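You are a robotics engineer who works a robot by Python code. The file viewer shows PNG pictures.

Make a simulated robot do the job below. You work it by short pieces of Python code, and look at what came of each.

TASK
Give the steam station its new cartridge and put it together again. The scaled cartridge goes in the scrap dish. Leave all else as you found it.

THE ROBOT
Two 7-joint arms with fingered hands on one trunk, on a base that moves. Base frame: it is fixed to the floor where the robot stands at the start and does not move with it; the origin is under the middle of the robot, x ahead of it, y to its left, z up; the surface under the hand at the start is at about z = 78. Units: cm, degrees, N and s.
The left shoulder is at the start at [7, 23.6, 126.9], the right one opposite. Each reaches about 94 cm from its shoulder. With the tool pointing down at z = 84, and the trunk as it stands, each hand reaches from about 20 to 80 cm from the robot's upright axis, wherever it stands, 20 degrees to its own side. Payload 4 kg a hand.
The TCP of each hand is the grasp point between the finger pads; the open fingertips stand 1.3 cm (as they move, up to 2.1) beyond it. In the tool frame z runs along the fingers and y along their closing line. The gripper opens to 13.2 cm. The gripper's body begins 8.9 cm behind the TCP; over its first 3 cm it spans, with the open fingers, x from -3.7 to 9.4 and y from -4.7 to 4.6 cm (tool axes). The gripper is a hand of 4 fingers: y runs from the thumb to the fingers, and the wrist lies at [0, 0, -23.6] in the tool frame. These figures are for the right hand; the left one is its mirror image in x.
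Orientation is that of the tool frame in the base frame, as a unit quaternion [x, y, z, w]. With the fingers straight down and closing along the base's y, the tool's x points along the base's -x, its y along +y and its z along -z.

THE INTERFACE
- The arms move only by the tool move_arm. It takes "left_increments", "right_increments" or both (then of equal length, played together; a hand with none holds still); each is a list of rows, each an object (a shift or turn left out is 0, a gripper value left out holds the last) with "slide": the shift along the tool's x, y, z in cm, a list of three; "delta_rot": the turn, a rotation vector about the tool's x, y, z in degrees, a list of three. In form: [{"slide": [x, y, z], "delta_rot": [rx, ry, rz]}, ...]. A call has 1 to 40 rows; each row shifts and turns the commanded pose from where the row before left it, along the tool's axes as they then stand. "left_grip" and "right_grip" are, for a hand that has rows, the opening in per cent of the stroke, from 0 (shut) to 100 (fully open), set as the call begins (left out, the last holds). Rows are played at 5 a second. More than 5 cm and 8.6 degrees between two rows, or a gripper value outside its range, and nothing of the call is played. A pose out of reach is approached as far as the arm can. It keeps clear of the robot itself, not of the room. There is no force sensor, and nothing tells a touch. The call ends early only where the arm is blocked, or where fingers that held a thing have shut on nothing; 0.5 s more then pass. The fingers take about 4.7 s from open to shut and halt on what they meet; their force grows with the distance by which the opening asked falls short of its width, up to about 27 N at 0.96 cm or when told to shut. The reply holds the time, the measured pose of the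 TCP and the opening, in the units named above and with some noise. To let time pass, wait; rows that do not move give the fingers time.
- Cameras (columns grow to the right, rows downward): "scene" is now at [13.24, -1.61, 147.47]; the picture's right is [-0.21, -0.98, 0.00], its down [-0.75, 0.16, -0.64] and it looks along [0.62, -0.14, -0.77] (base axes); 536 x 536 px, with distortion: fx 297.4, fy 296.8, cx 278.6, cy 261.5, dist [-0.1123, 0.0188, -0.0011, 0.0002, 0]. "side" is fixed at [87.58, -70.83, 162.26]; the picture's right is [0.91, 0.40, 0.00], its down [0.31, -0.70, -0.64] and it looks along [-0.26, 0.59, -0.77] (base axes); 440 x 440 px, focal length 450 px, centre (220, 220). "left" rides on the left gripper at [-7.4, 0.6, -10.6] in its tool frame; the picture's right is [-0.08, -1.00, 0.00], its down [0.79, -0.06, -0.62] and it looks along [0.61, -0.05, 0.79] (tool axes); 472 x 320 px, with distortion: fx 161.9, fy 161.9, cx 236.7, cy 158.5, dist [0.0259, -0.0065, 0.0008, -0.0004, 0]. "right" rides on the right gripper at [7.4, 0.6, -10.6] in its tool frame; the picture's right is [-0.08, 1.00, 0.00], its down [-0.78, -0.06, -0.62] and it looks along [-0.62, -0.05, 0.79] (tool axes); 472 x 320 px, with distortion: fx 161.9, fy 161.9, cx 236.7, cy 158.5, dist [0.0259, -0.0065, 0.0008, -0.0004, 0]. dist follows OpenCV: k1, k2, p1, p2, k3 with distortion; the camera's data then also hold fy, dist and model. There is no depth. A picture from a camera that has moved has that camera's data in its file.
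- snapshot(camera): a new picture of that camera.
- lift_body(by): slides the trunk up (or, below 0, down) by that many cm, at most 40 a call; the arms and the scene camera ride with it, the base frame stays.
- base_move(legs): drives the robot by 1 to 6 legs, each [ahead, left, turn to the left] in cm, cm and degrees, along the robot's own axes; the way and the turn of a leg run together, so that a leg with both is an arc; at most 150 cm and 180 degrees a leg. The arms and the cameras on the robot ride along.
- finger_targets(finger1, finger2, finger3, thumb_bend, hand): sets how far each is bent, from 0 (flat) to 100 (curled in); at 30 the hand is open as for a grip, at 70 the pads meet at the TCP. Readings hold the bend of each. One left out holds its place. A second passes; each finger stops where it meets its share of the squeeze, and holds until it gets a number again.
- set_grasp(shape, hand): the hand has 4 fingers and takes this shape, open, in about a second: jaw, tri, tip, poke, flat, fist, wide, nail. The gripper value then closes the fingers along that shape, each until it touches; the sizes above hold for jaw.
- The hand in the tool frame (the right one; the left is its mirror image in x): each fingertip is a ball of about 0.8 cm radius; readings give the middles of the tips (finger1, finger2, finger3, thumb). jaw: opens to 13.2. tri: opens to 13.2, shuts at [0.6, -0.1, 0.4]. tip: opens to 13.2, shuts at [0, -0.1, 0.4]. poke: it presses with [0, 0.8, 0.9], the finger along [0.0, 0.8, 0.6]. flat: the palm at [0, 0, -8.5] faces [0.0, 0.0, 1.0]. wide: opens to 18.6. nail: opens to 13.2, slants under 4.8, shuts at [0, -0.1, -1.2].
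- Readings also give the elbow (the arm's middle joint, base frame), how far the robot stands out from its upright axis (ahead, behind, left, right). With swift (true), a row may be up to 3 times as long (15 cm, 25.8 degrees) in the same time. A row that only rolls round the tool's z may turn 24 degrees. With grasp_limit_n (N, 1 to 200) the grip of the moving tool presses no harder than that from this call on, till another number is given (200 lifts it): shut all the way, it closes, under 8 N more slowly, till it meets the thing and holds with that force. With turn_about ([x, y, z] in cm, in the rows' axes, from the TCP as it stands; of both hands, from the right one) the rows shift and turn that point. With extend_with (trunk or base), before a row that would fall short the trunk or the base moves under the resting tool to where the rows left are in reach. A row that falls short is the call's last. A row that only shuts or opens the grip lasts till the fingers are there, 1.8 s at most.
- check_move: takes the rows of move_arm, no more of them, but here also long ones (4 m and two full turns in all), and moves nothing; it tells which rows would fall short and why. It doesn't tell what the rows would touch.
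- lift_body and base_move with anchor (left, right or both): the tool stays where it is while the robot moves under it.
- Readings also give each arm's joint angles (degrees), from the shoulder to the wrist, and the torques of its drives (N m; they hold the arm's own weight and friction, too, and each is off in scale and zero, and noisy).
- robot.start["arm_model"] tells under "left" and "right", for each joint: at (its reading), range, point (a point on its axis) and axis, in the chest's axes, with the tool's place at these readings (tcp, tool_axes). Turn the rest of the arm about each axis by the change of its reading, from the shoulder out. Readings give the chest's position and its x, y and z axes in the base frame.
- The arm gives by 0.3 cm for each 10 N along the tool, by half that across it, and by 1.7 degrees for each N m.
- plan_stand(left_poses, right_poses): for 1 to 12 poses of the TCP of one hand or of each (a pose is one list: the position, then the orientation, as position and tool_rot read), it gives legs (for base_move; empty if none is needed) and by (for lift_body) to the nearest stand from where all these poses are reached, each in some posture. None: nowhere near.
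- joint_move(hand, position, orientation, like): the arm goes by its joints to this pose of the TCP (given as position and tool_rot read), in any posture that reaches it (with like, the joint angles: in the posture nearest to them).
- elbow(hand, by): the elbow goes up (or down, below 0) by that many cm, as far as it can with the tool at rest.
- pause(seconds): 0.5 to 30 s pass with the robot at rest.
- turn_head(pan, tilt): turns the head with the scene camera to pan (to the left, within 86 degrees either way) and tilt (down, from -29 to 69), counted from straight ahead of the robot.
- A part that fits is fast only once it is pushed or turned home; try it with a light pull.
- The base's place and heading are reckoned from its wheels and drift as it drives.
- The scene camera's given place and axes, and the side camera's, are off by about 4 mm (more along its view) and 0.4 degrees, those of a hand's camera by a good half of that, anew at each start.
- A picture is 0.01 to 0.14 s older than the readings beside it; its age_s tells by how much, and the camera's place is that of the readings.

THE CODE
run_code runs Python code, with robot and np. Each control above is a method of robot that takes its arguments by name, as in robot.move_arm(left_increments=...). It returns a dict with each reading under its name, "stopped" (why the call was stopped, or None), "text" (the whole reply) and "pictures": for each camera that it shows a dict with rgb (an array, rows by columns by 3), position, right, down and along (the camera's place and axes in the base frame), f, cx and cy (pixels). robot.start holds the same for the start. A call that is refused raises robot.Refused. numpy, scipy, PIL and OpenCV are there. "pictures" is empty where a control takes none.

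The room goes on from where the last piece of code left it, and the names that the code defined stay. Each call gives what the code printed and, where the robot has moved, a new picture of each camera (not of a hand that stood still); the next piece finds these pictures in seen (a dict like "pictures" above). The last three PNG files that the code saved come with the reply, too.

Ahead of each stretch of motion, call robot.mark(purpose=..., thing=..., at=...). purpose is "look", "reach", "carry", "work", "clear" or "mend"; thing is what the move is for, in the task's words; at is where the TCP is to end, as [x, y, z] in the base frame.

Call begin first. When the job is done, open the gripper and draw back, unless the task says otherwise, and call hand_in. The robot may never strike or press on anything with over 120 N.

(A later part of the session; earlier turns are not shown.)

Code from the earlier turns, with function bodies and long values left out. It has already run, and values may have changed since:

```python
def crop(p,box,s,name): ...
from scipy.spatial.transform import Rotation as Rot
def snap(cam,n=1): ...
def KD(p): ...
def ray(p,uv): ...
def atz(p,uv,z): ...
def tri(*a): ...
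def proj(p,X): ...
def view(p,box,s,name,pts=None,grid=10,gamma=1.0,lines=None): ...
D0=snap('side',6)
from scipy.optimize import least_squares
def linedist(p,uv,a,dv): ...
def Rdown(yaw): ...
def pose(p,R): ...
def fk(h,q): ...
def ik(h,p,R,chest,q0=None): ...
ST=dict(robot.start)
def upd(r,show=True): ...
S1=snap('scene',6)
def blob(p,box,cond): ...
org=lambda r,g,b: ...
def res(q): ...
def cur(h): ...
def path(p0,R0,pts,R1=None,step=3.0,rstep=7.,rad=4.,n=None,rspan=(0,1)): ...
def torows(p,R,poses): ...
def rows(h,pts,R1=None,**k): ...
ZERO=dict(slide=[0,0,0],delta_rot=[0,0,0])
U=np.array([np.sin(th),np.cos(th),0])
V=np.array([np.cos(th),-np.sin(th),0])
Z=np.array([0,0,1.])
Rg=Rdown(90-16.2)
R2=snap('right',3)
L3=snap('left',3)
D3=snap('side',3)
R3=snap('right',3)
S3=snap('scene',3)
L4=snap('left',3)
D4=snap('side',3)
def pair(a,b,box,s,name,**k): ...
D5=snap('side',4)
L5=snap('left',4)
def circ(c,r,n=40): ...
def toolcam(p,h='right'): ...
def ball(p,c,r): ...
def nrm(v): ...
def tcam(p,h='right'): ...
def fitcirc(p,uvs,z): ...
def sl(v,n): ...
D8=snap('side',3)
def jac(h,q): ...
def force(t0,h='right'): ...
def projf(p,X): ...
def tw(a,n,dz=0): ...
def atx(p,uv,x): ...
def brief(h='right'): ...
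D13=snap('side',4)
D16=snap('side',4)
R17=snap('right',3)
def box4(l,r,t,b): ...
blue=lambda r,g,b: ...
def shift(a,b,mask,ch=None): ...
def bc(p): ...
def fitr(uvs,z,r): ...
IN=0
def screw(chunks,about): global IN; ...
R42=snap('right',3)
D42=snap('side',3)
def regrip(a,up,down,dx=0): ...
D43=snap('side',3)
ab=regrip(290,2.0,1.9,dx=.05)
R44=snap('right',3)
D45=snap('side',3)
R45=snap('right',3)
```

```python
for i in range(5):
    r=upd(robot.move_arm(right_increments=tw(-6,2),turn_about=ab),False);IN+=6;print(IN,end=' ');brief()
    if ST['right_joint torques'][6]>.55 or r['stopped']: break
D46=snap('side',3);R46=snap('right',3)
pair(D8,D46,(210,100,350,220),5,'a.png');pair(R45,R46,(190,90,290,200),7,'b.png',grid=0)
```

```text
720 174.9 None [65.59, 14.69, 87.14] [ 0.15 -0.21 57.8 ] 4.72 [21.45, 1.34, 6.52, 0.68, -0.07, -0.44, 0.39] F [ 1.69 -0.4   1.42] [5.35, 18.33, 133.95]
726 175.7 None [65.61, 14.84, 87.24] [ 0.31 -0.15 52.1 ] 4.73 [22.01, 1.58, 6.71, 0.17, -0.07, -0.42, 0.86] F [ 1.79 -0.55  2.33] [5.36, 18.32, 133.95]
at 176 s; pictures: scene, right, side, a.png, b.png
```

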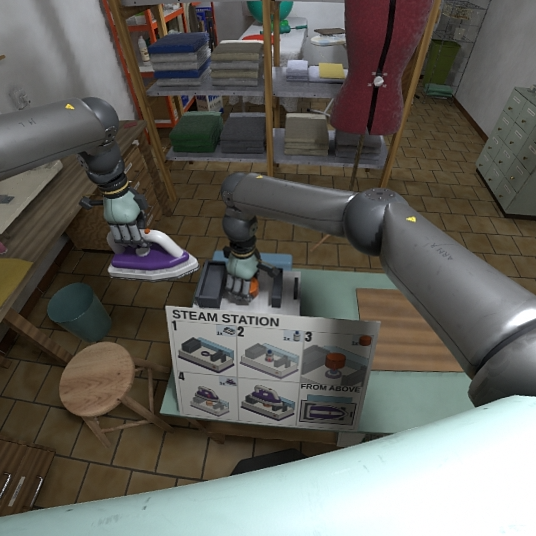

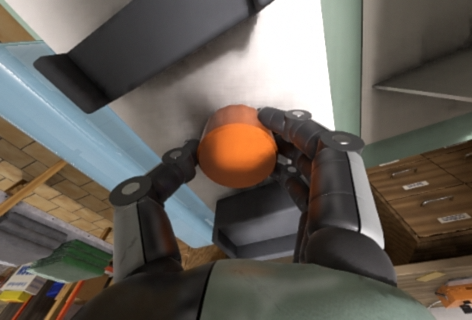

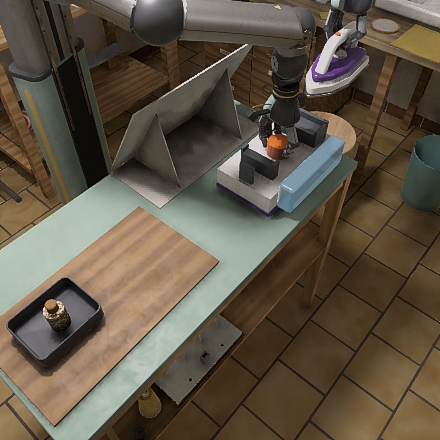

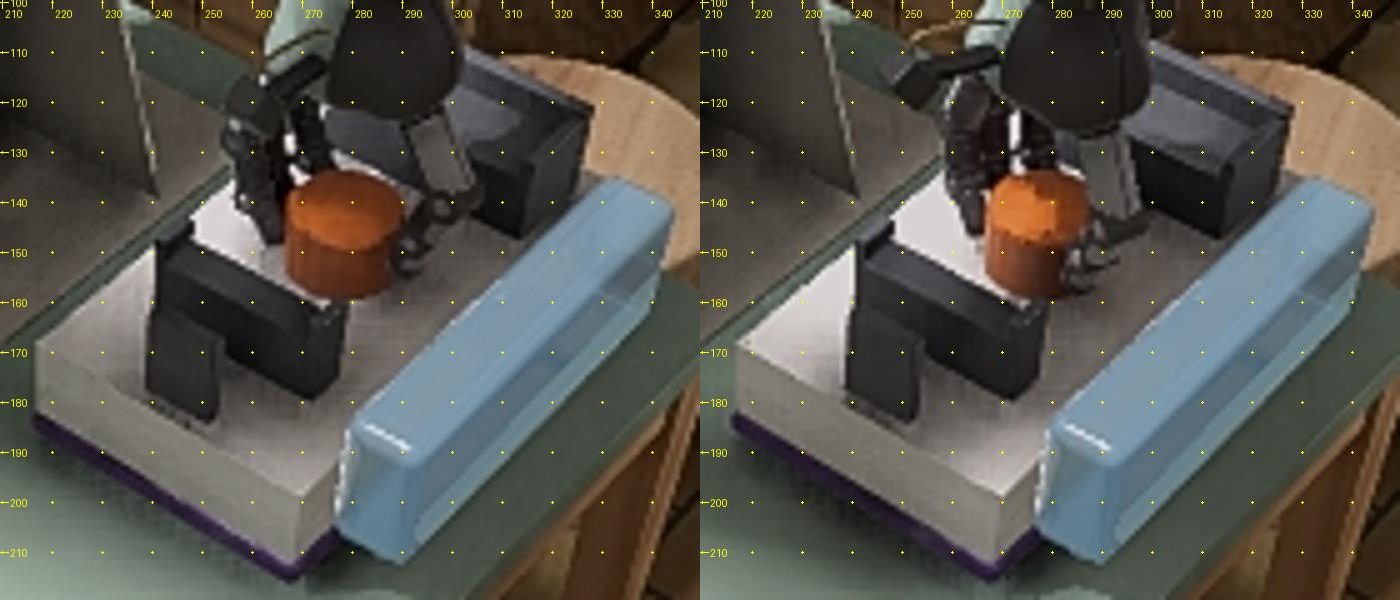

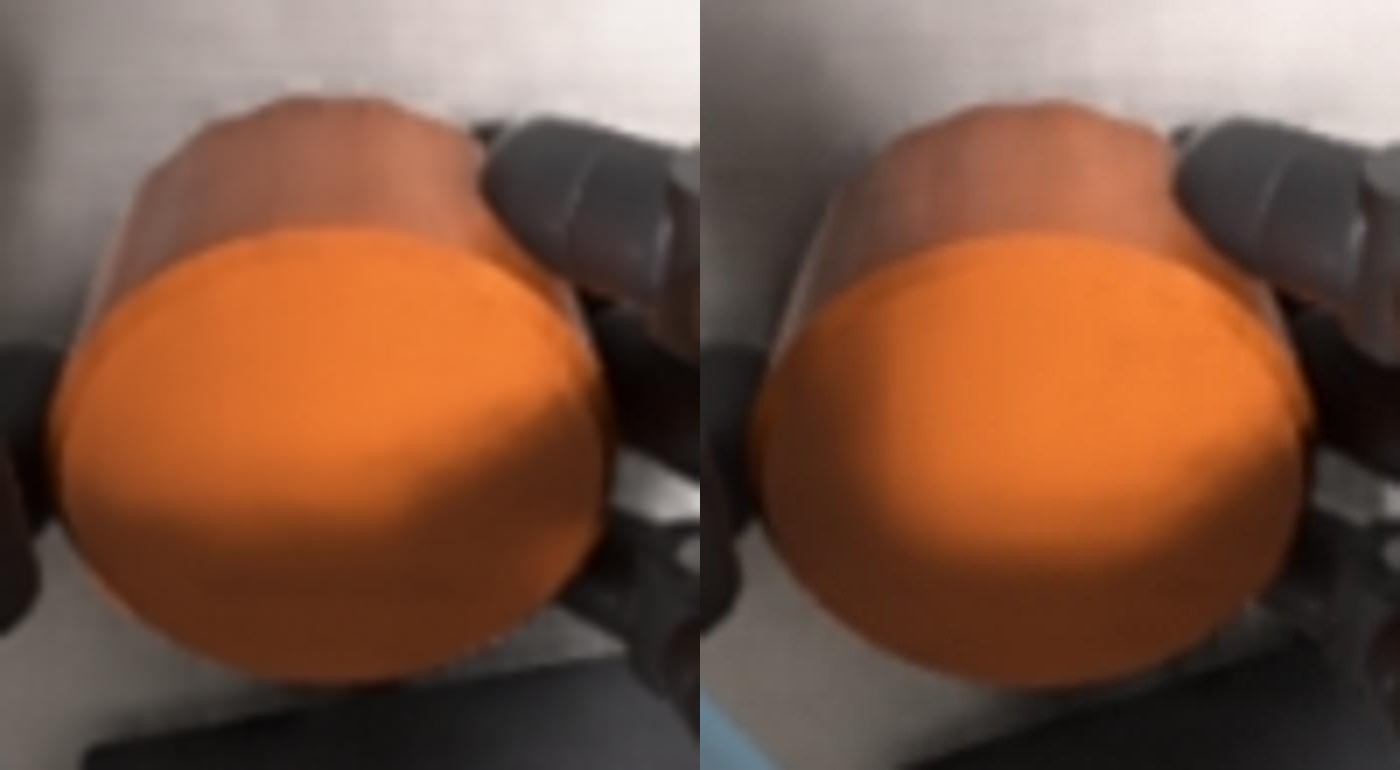

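```python
robot.mark(purpose='clear',thing='orange cap of the steam station',at=[59.4,-7,106.2])
r=upd(robot.move_arm(right_increments=[ZERO],right_grip=56),False);brief()
p=cur('right')[0]
r=upd(robot.move_arm(right_increments=rows('right',[p+9*Z,[59.4,-7,106.15]],Rg,step=3,rad=4),right_grip=100),False);brief()
D47=snap('side',4);R47=snap('right',3);S47=snap('scene',3);L47=snap('left',3)
pair(D5,D47,(260,125,298,165),18,'a.png',grid=5);pair(L5,L47,(160,0,330,240),4,'b.png',grid=20)
for n,(l,d,tcp) in dict(seated=(L3,D3,[66.1,16.4,99.9]),lifted=(L4,D4,[66.29,16.37,103.68])).items():
    bl=blob(l,(215,175,255,225),org);bd=blob(d,(274,70,292,106),org);x=tri((l,bl),(d,bd));print(n,bl,bd,x,x[0]-tcp)
print(blob(L47,(215,175,255,225),org))
```

```text
177.3 None [65.69, 14.78, 86.98] [ 0.21 -0.1  51.18] 7.43 [20.16, -1.29, 6.55, 1.8, -0.16, 0.16, -0.09] F [-0.49  1.35  0.8 ] [5.4, 18.34, 133.99]
180.9 None [59.05, -7.07, 106.2] [-0.21 -0.28 73.65] 13.17 [16.81, -3.36, 8.34, -0.79, -0.11, 0.07, -0.02] F [ 0.36  1.37 -0.73] [5.3, 18.27, 133.96]
seated (np.float64(233.42857142857142), np.float64(203.14285714285714)) (np.float64(280.8125), np.float64(99.3125)) (array([ 65.32,  12.8 , 102.22]), [0.15, 0.15]) [-0.78 -3.6   2.32]
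lifted (np.float64(229.1549295774648), np.float64(211.6830985915493)) (np.float64(282.1111111111111), np.float64(76.77777777777777)) (array([ 65.15,  13.5 , 107.26]), [0.21, 0.21]) [-1.14 -2.87  3.58]
(np.float64(232.07857142857142), np.float64(214.55))
at 181 s; pictures: scene, right, side, a.png, b.png
```

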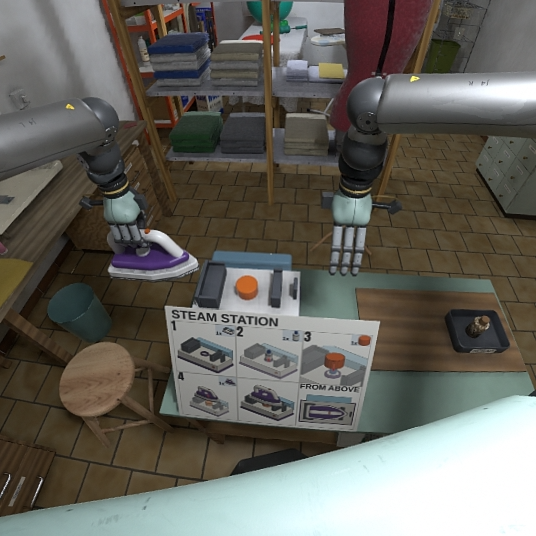

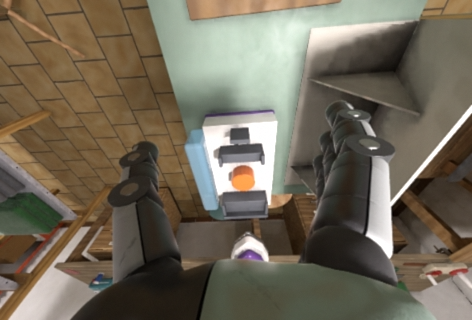

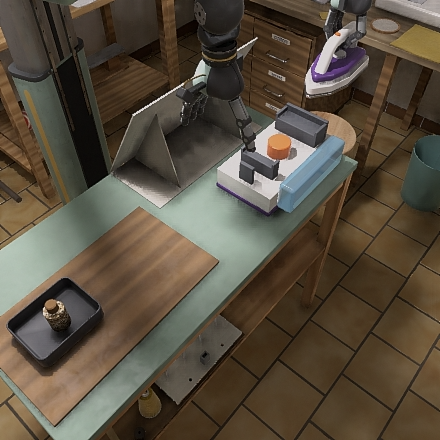

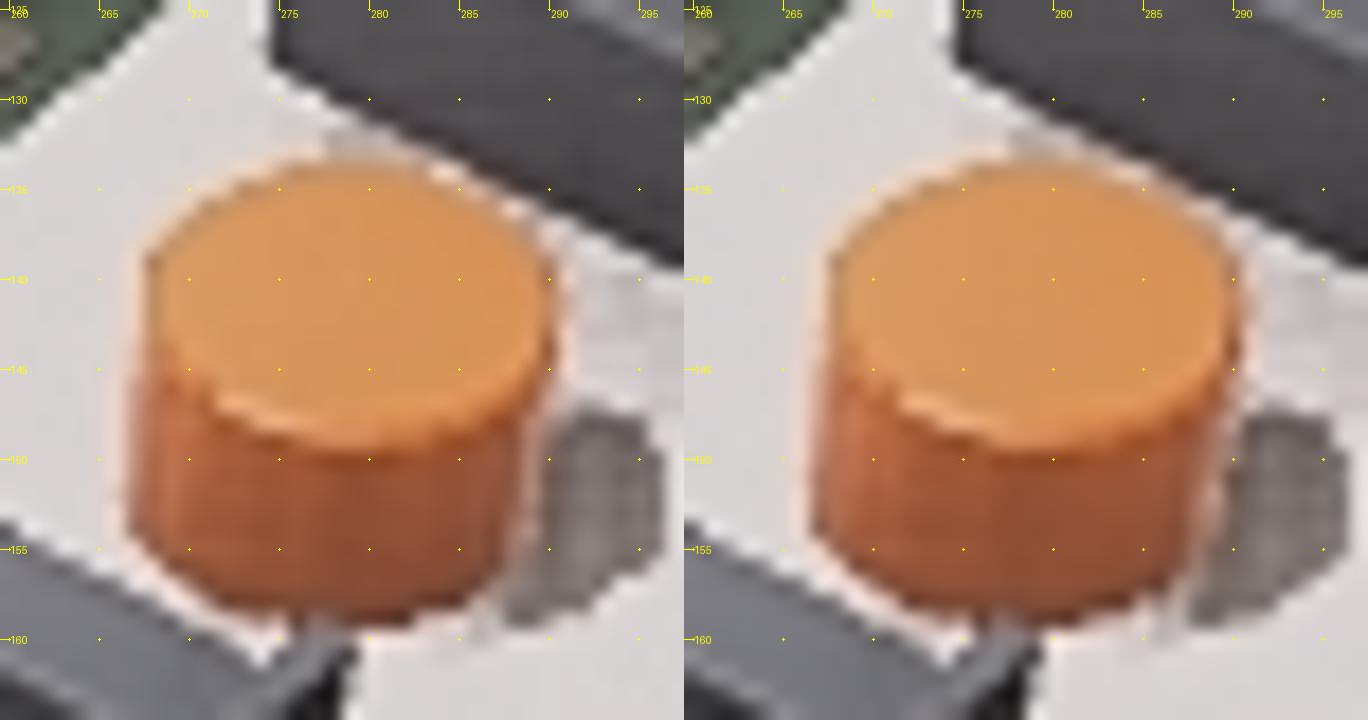

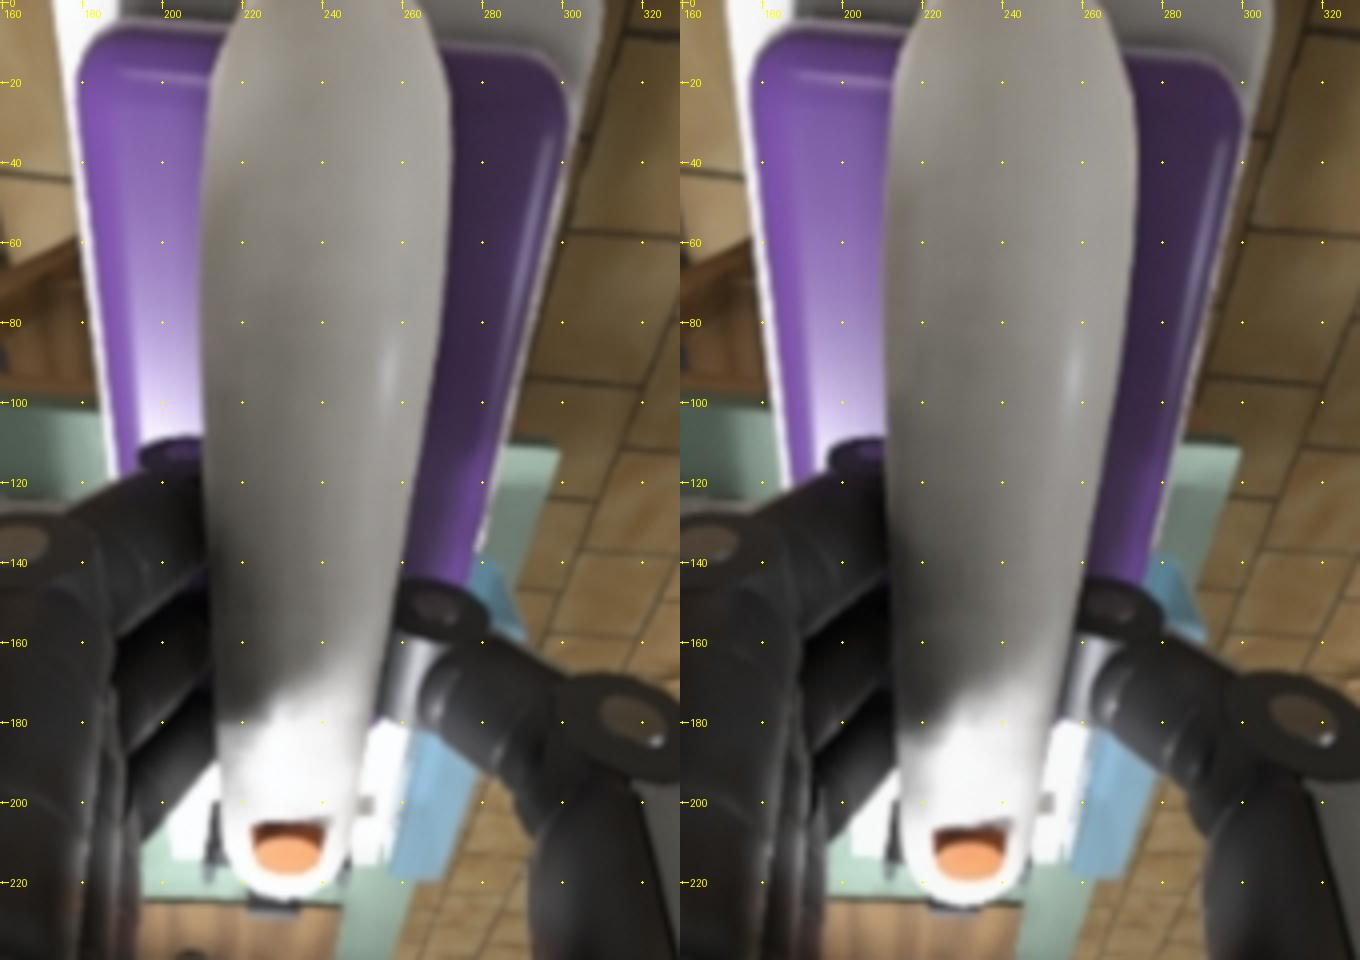

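```python
t=np.array([66.2,16.38,0])+.6*V
robot.mark(purpose='carry',thing='iron of the steam station',at=[float(t[0]),float(t[1]),98])
r=upd(robot.move_arm(left_increments=rows('left',[t+3*U+103.3*Z,t+101*Z],step=1.8,rad=2)))
D48=snap('side',4);R48=snap('right',3);S48=snap('scene',3);L48=snap('left',3)
pair(R3,R48,(195,115,290,250),8,'a.png',grid=5);pair(S3,S48,(185,235,305,320),6.5,'b.png',grid=5,gamma=.8);pair(D3,D48,(230,75,335,190),7,'c.png',grid=5,gamma=.8)
```

```text
stopped: None t 185.0
left [67.03, 16.12, 101.06] [-0.32 -0.05 73.65] open 0.02 bend [72.0, 70.0, 72.0, 73.0] 
   q [101.0, -6.0, -118.2, 56.2, -70.7, 24.8, -42.6] tq [31.18, -0.55, 7.29, -3.97, 0.18, 0.71, -0.13] 
   tips [[-2.26, 0.43, 0.28], [-0.01, 0.7, 0.58], [2.3, 0.36, 0.35], [-0.13, -0.51, 0.03]]
right [59.25, -7.06, 106.19] [-0.21 -0.28 73.65] open 13.17 bend [30.0, 30.0, 30.0, 30.0] 
   q [116.1, 40.4, -121.7, 101.2, -71.9, 16.2, -15.5] tq [17.0, -2.72, 7.88, -0.89, -0.18, 0.11, -0.03] 
   tips [[2.3, 7.47, 0.59], [-0.01, 7.41, 0.49], [-2.27, 7.41, 0.51], [0.0, -7.57, 0.43]]
[4.43, 18.2, -0.0] [5.29, 18.13, 133.96]
at 185 s; pictures: scene, left, side, a.png, b.png, c.png
```

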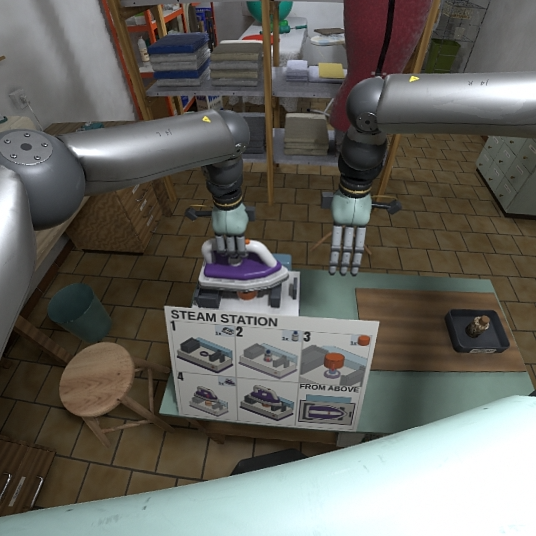

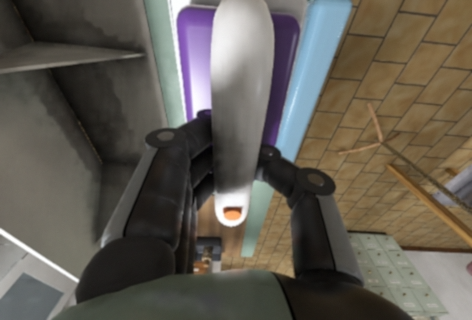

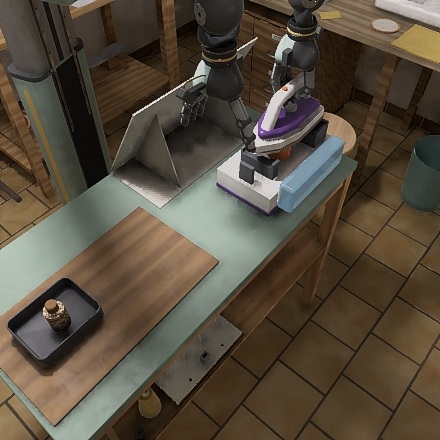

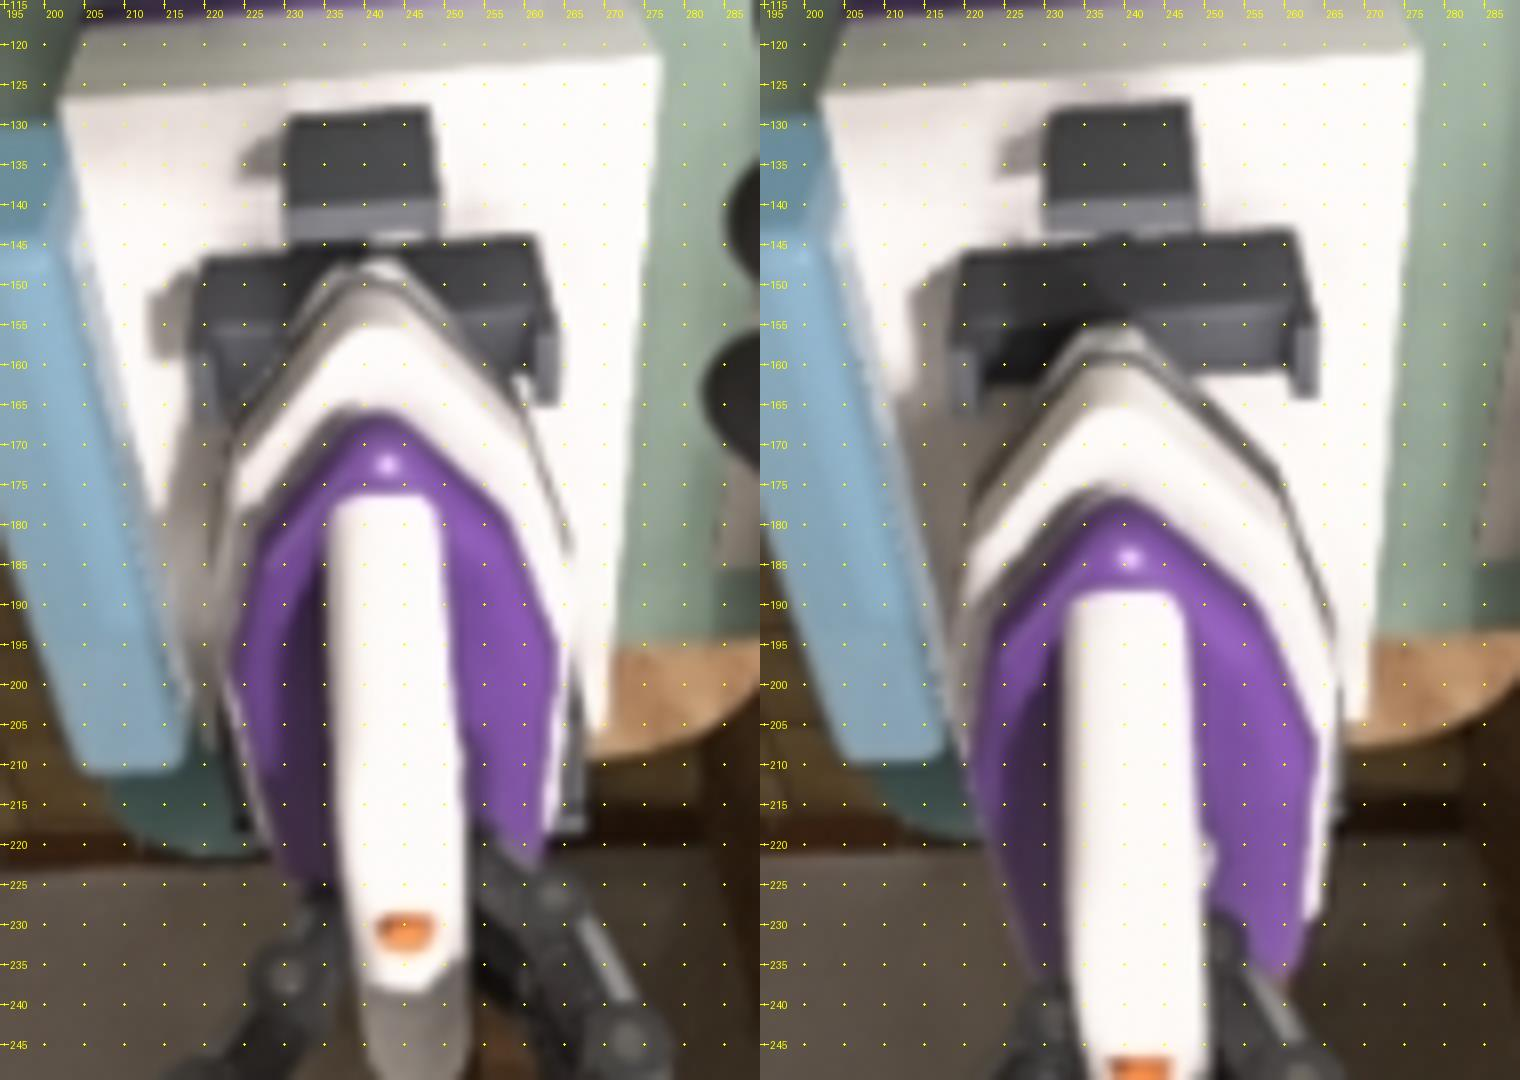

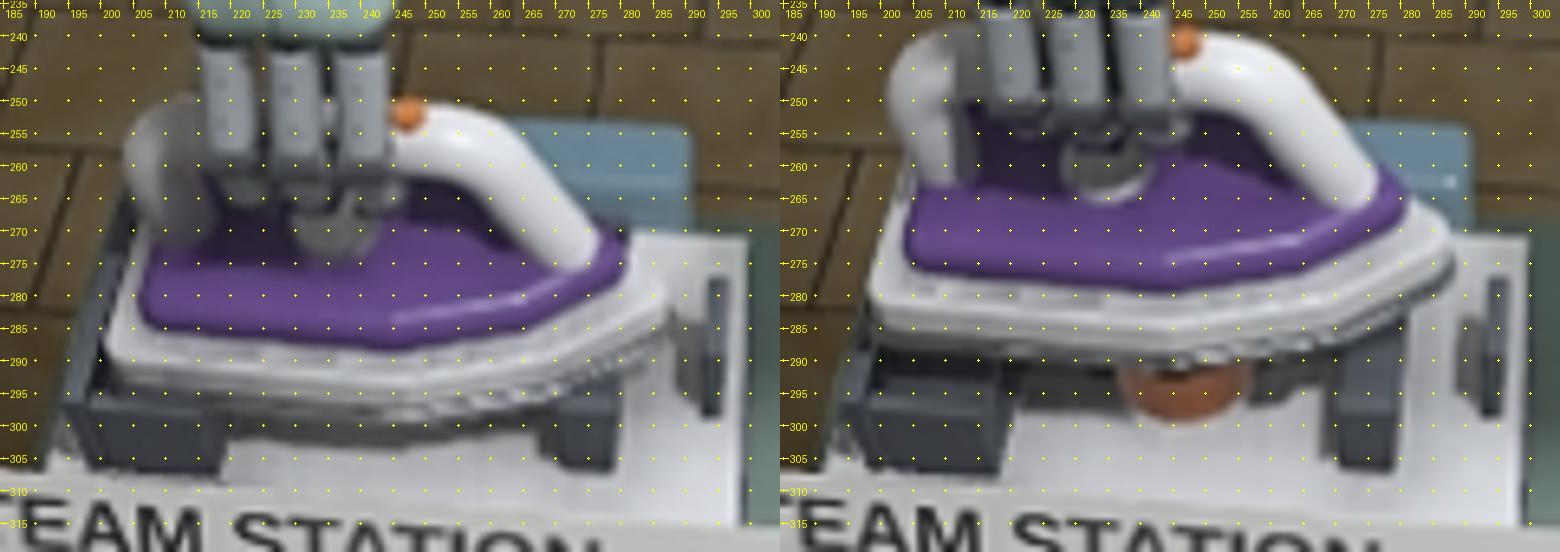

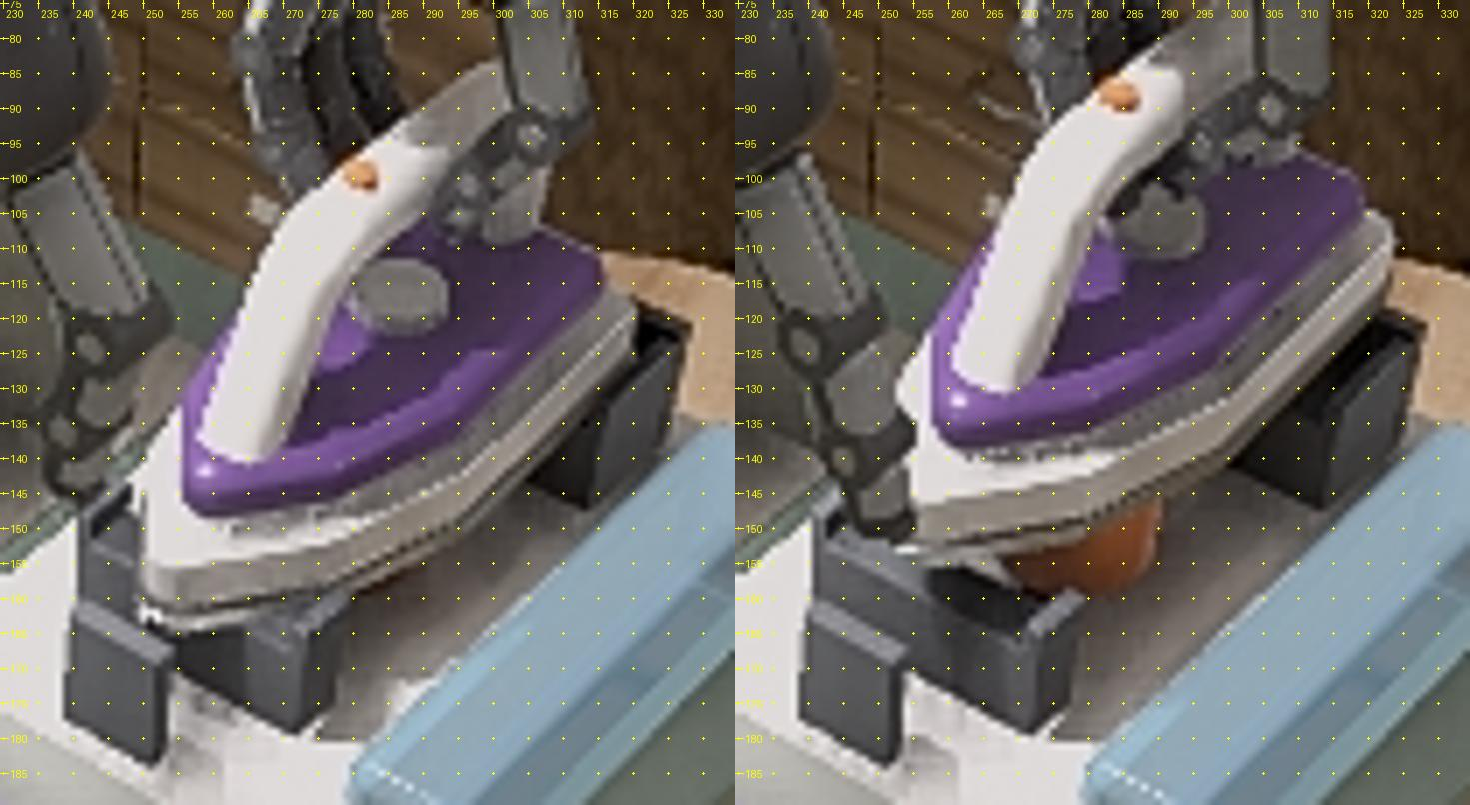

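```python
def bg(a,b,box): 
    v,u=np.mgrid[:a['rgb'].shape[0],:a['rgb'].shape[1]];return shift(a,b,(u>box[0])&(u<box[2])&(v>box[1])&(v<box[3]))
oR=bg(R3,R48,(200,112,280,146));oS=bg(S3,S48,(289,275,303,305));print(oR,oS)
obs=[(R3,(243,172.5),(240.8,184.3),93.9,oR),(R3,(240.7,147),(238.7,155.8),89,oR),(R3,(245.2,229),(242.2,246.8),101.4,oR),
(D3,(258.7,141.8),(261.4,131.6),93.9,0),(D3,(315,111.5),(318.6,101.3),93.9,0),(D3,(280.8,99.3),blob(D48,(278,82,290,94),org),101.6,0),(D3,(320,119),(323.2,109.3),91.5,0),
(S3,(281,274),(281.2,265),93.5,oS),(S3,(207,283),(204.7,274.3),93.5,oS),(S3,(247.3,252),(246.8,241),101.6,oS),(S3,(201,288),(198.6,279.5),91.5,oS)]
C0=np.array([65.85,15.1,88.8])
def rs(q):
    out=[]
    for p,a,b,z,o in obs:
        X=atz(p,a,z);Y=Rot.from_rotvec(q[3]*U+q[4]*V+q[5]*Z,degrees=True).apply(X-C0)+C0+q[0]*U+q[1]*V+q[2]*Z
        out+=list(proj(p,Y)[0]+o-b)
    return out
f=least_squares(rs,np.zeros(6));print('du dv dz, rot about U V Z',f.x,f.fun)
```

```text
[ 0.07 -0.73] [0.03 0.02]
du dv dz, rot about U V Z [0.03 0.33 3.17 1.09 0.2  0.48] [ 0.03 -0.04  0.21 -0.02  0.33  0.38  0.05  0.35 -0.15  0.02  0.31  0.52
  0.13 -0.19 -0.03 -0.13  0.23 -0.19 -0.16  0.07  0.1   0.09]
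at 185 s; pictures: none, as the robot has not moved
```

```python
TL0=list(ST['left_joint torques']);p,R=cur('left')
q=p-.37*V
r=upd(robot.move_arm(left_increments=rows('left',[q-.8*Z,q-3.42*Z],Rot.from_euler('z',-.4,degrees=True)*R,step=.6,rad=.4)),False);brief('left');print(force(TL0,'left')[0])
D49=snap('side',4);R49=snap('right',3);S49=snap('scene',3)
pair(R3,R49,(195,115,290,250),8,'a.png',grid=5);pair(S3,S49,(185,235,305,320),6.5,'b.png',grid=5,gamma=.8);pair(D3,D49,(230,75,335,190),7,'c.png',grid=5,gamma=.8)
```

```text
186.8 None [66.77, 16.2, 97.67] [-0.18  0.14 73.26] 0.02 [29.0, -1.23, 6.54, -4.52, 0.52, 0.56, -0.05] F  [5.15, 18.09, 134.09]
[ 1.31 -0.71 -4.24]
at 187 s; pictures: scene, left, side, a.png, b.png, c.png
```

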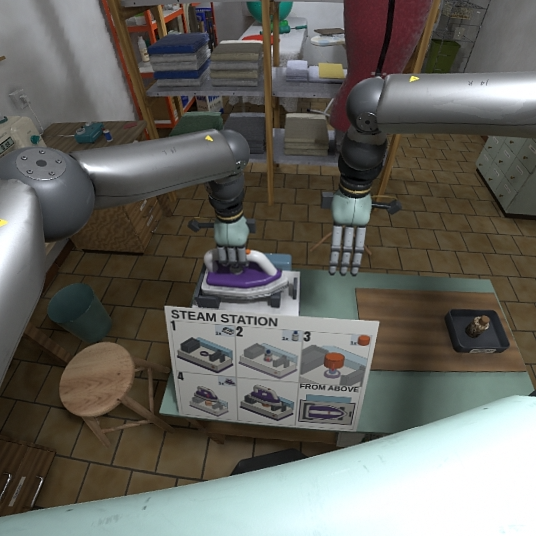

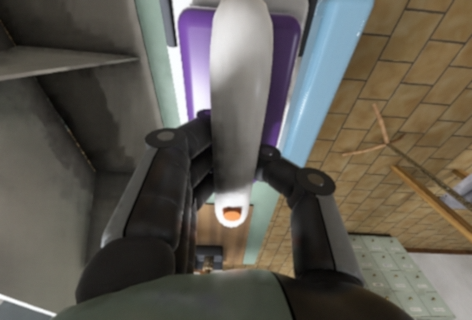

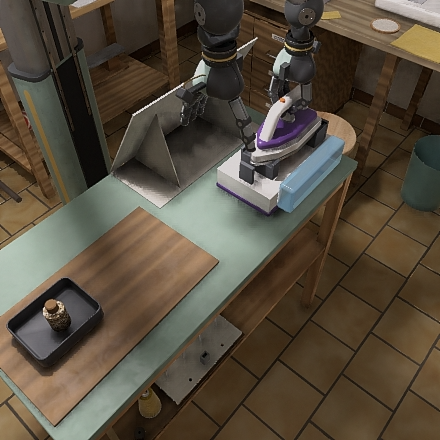

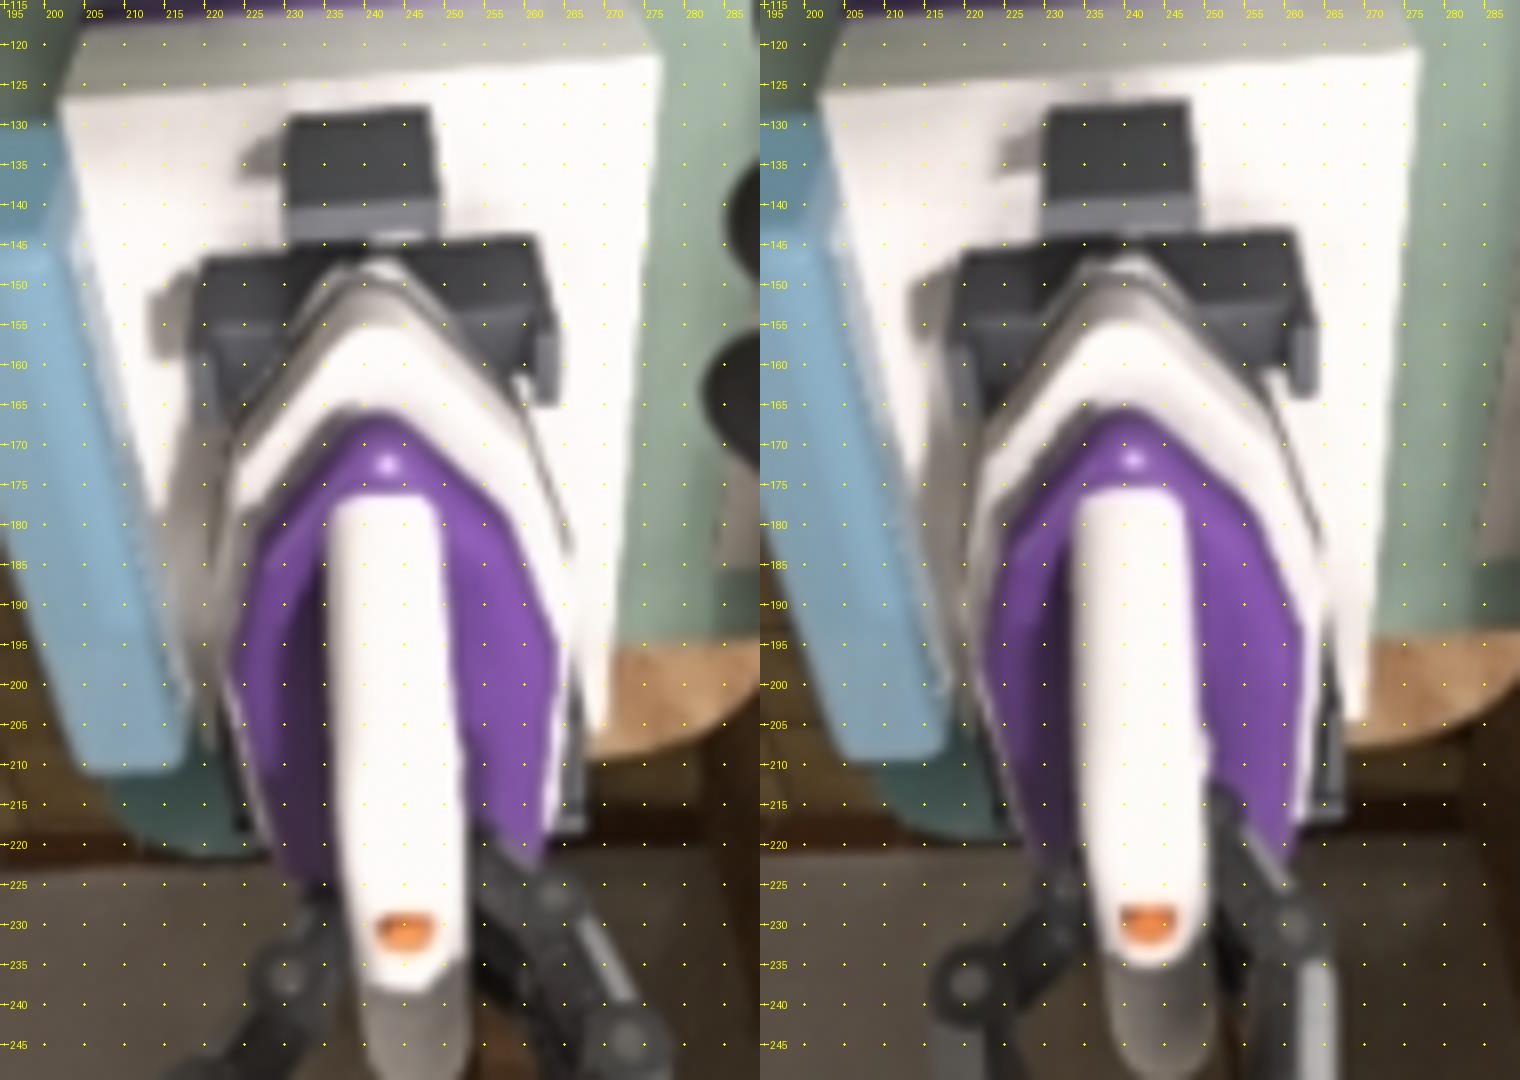

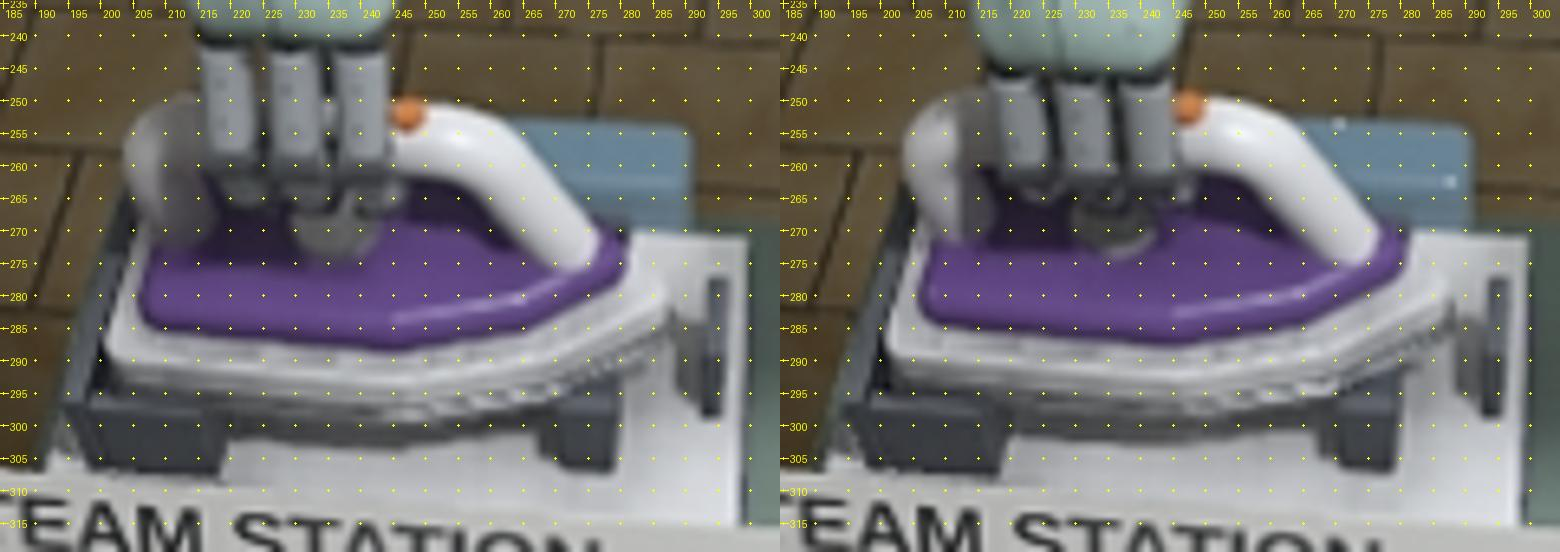

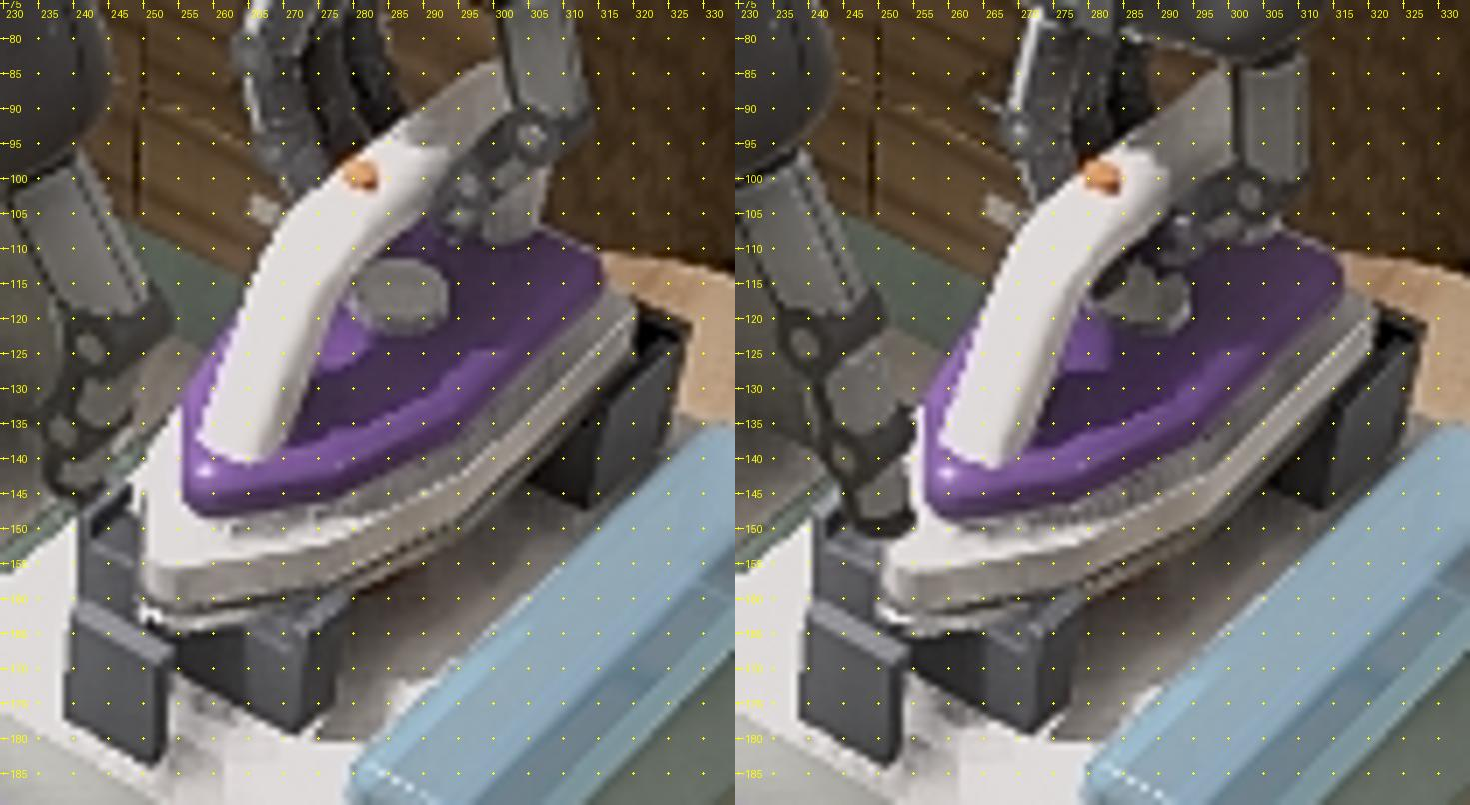

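```python
robot.mark(purpose='clear',thing='iron of the steam station',at=[64,27,113])
r=upd(robot.move_arm(left_increments=sl([0,.2,.05],1)+[ZERO]*11,left_grip=55),False);brief('left')
assert ST['left_opening']>5.5
p,R=cur('left')
lr=rows('left',[[p[0]-.2,p[1],108],[64,27,113]],R,step=2.5,rad=3)
print(robot.check_move(left_increments=lr)['text'])
r=upd(robot.move_arm(left_increments=lr,left_grip=100))
D50=snap('side',5);R50=snap('right',3);S50=snap('scene',4)
pair(R2,R50,(195,115,290,250),7,'a.png',grid=5);pair(S1,S50,(185,235,305,320),6.5,'b.png',grid=5,gamma=.8);pair(D0,D50,(0,20,370,440),2,'c.png',grid=20,gamma=.8)
```

```text
189.2 None [66.37, 16.26, 97.57] [ 0.    0.   73.17] 7.13 [24.98, -1.29, 4.69, -3.11, 0.2, 0.5, -0.09] F  [5.1, 18.07, 134.08]
every row is in reach
left fingertips at the last pose, as now bent (base frame): [[60.5, 30.5, 112.4], [59.9, 28.3, 112.4], [59.2, 26.1, 112.4], [68.4, 25.8, 112.6]]
stopped: None t 191.7
left [64.01, 27.17, 112.98] [-0.02  0.16 73.17] open 13.18 bend [30.0, 30.0, 30.0, 26.0] 
   q [119.4, 12.9, -120.4, 82.0, -70.8, 31.2, -40.2] tq [24.1, -0.18, 5.9, -3.2, 0.1, 0.51, -0.1] 
   tips [[-2.33, 7.44, 0.48], [-0.02, 7.33, 0.58], [2.35, 7.32, 0.53], [-0.12, -7.61, 0.36]]
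right [59.13, -7.01, 106.29] [-0.21 -0.28 73.65] open 13.17 bend [30.0, 30.0, 30.0, 30.0] 
   q [116.0, 40.3, -121.8, 100.9, -71.8, 16.2, -15.6] tq [16.98, -3.14, 8.07, -0.65, -0.23, 0.1, 0.02] 
   tips [[2.3, 7.47, 0.59], [-0.01, 7.41, 0.49], [-2.27, 7.41, 0.51], [0.0, -7.57, 0.43]]
[4.43, 18.2, -0.0] [5.05, 18.24, 133.92]
at 192 s; pictures: scene, left, side, a.png, b.png, c.png
```

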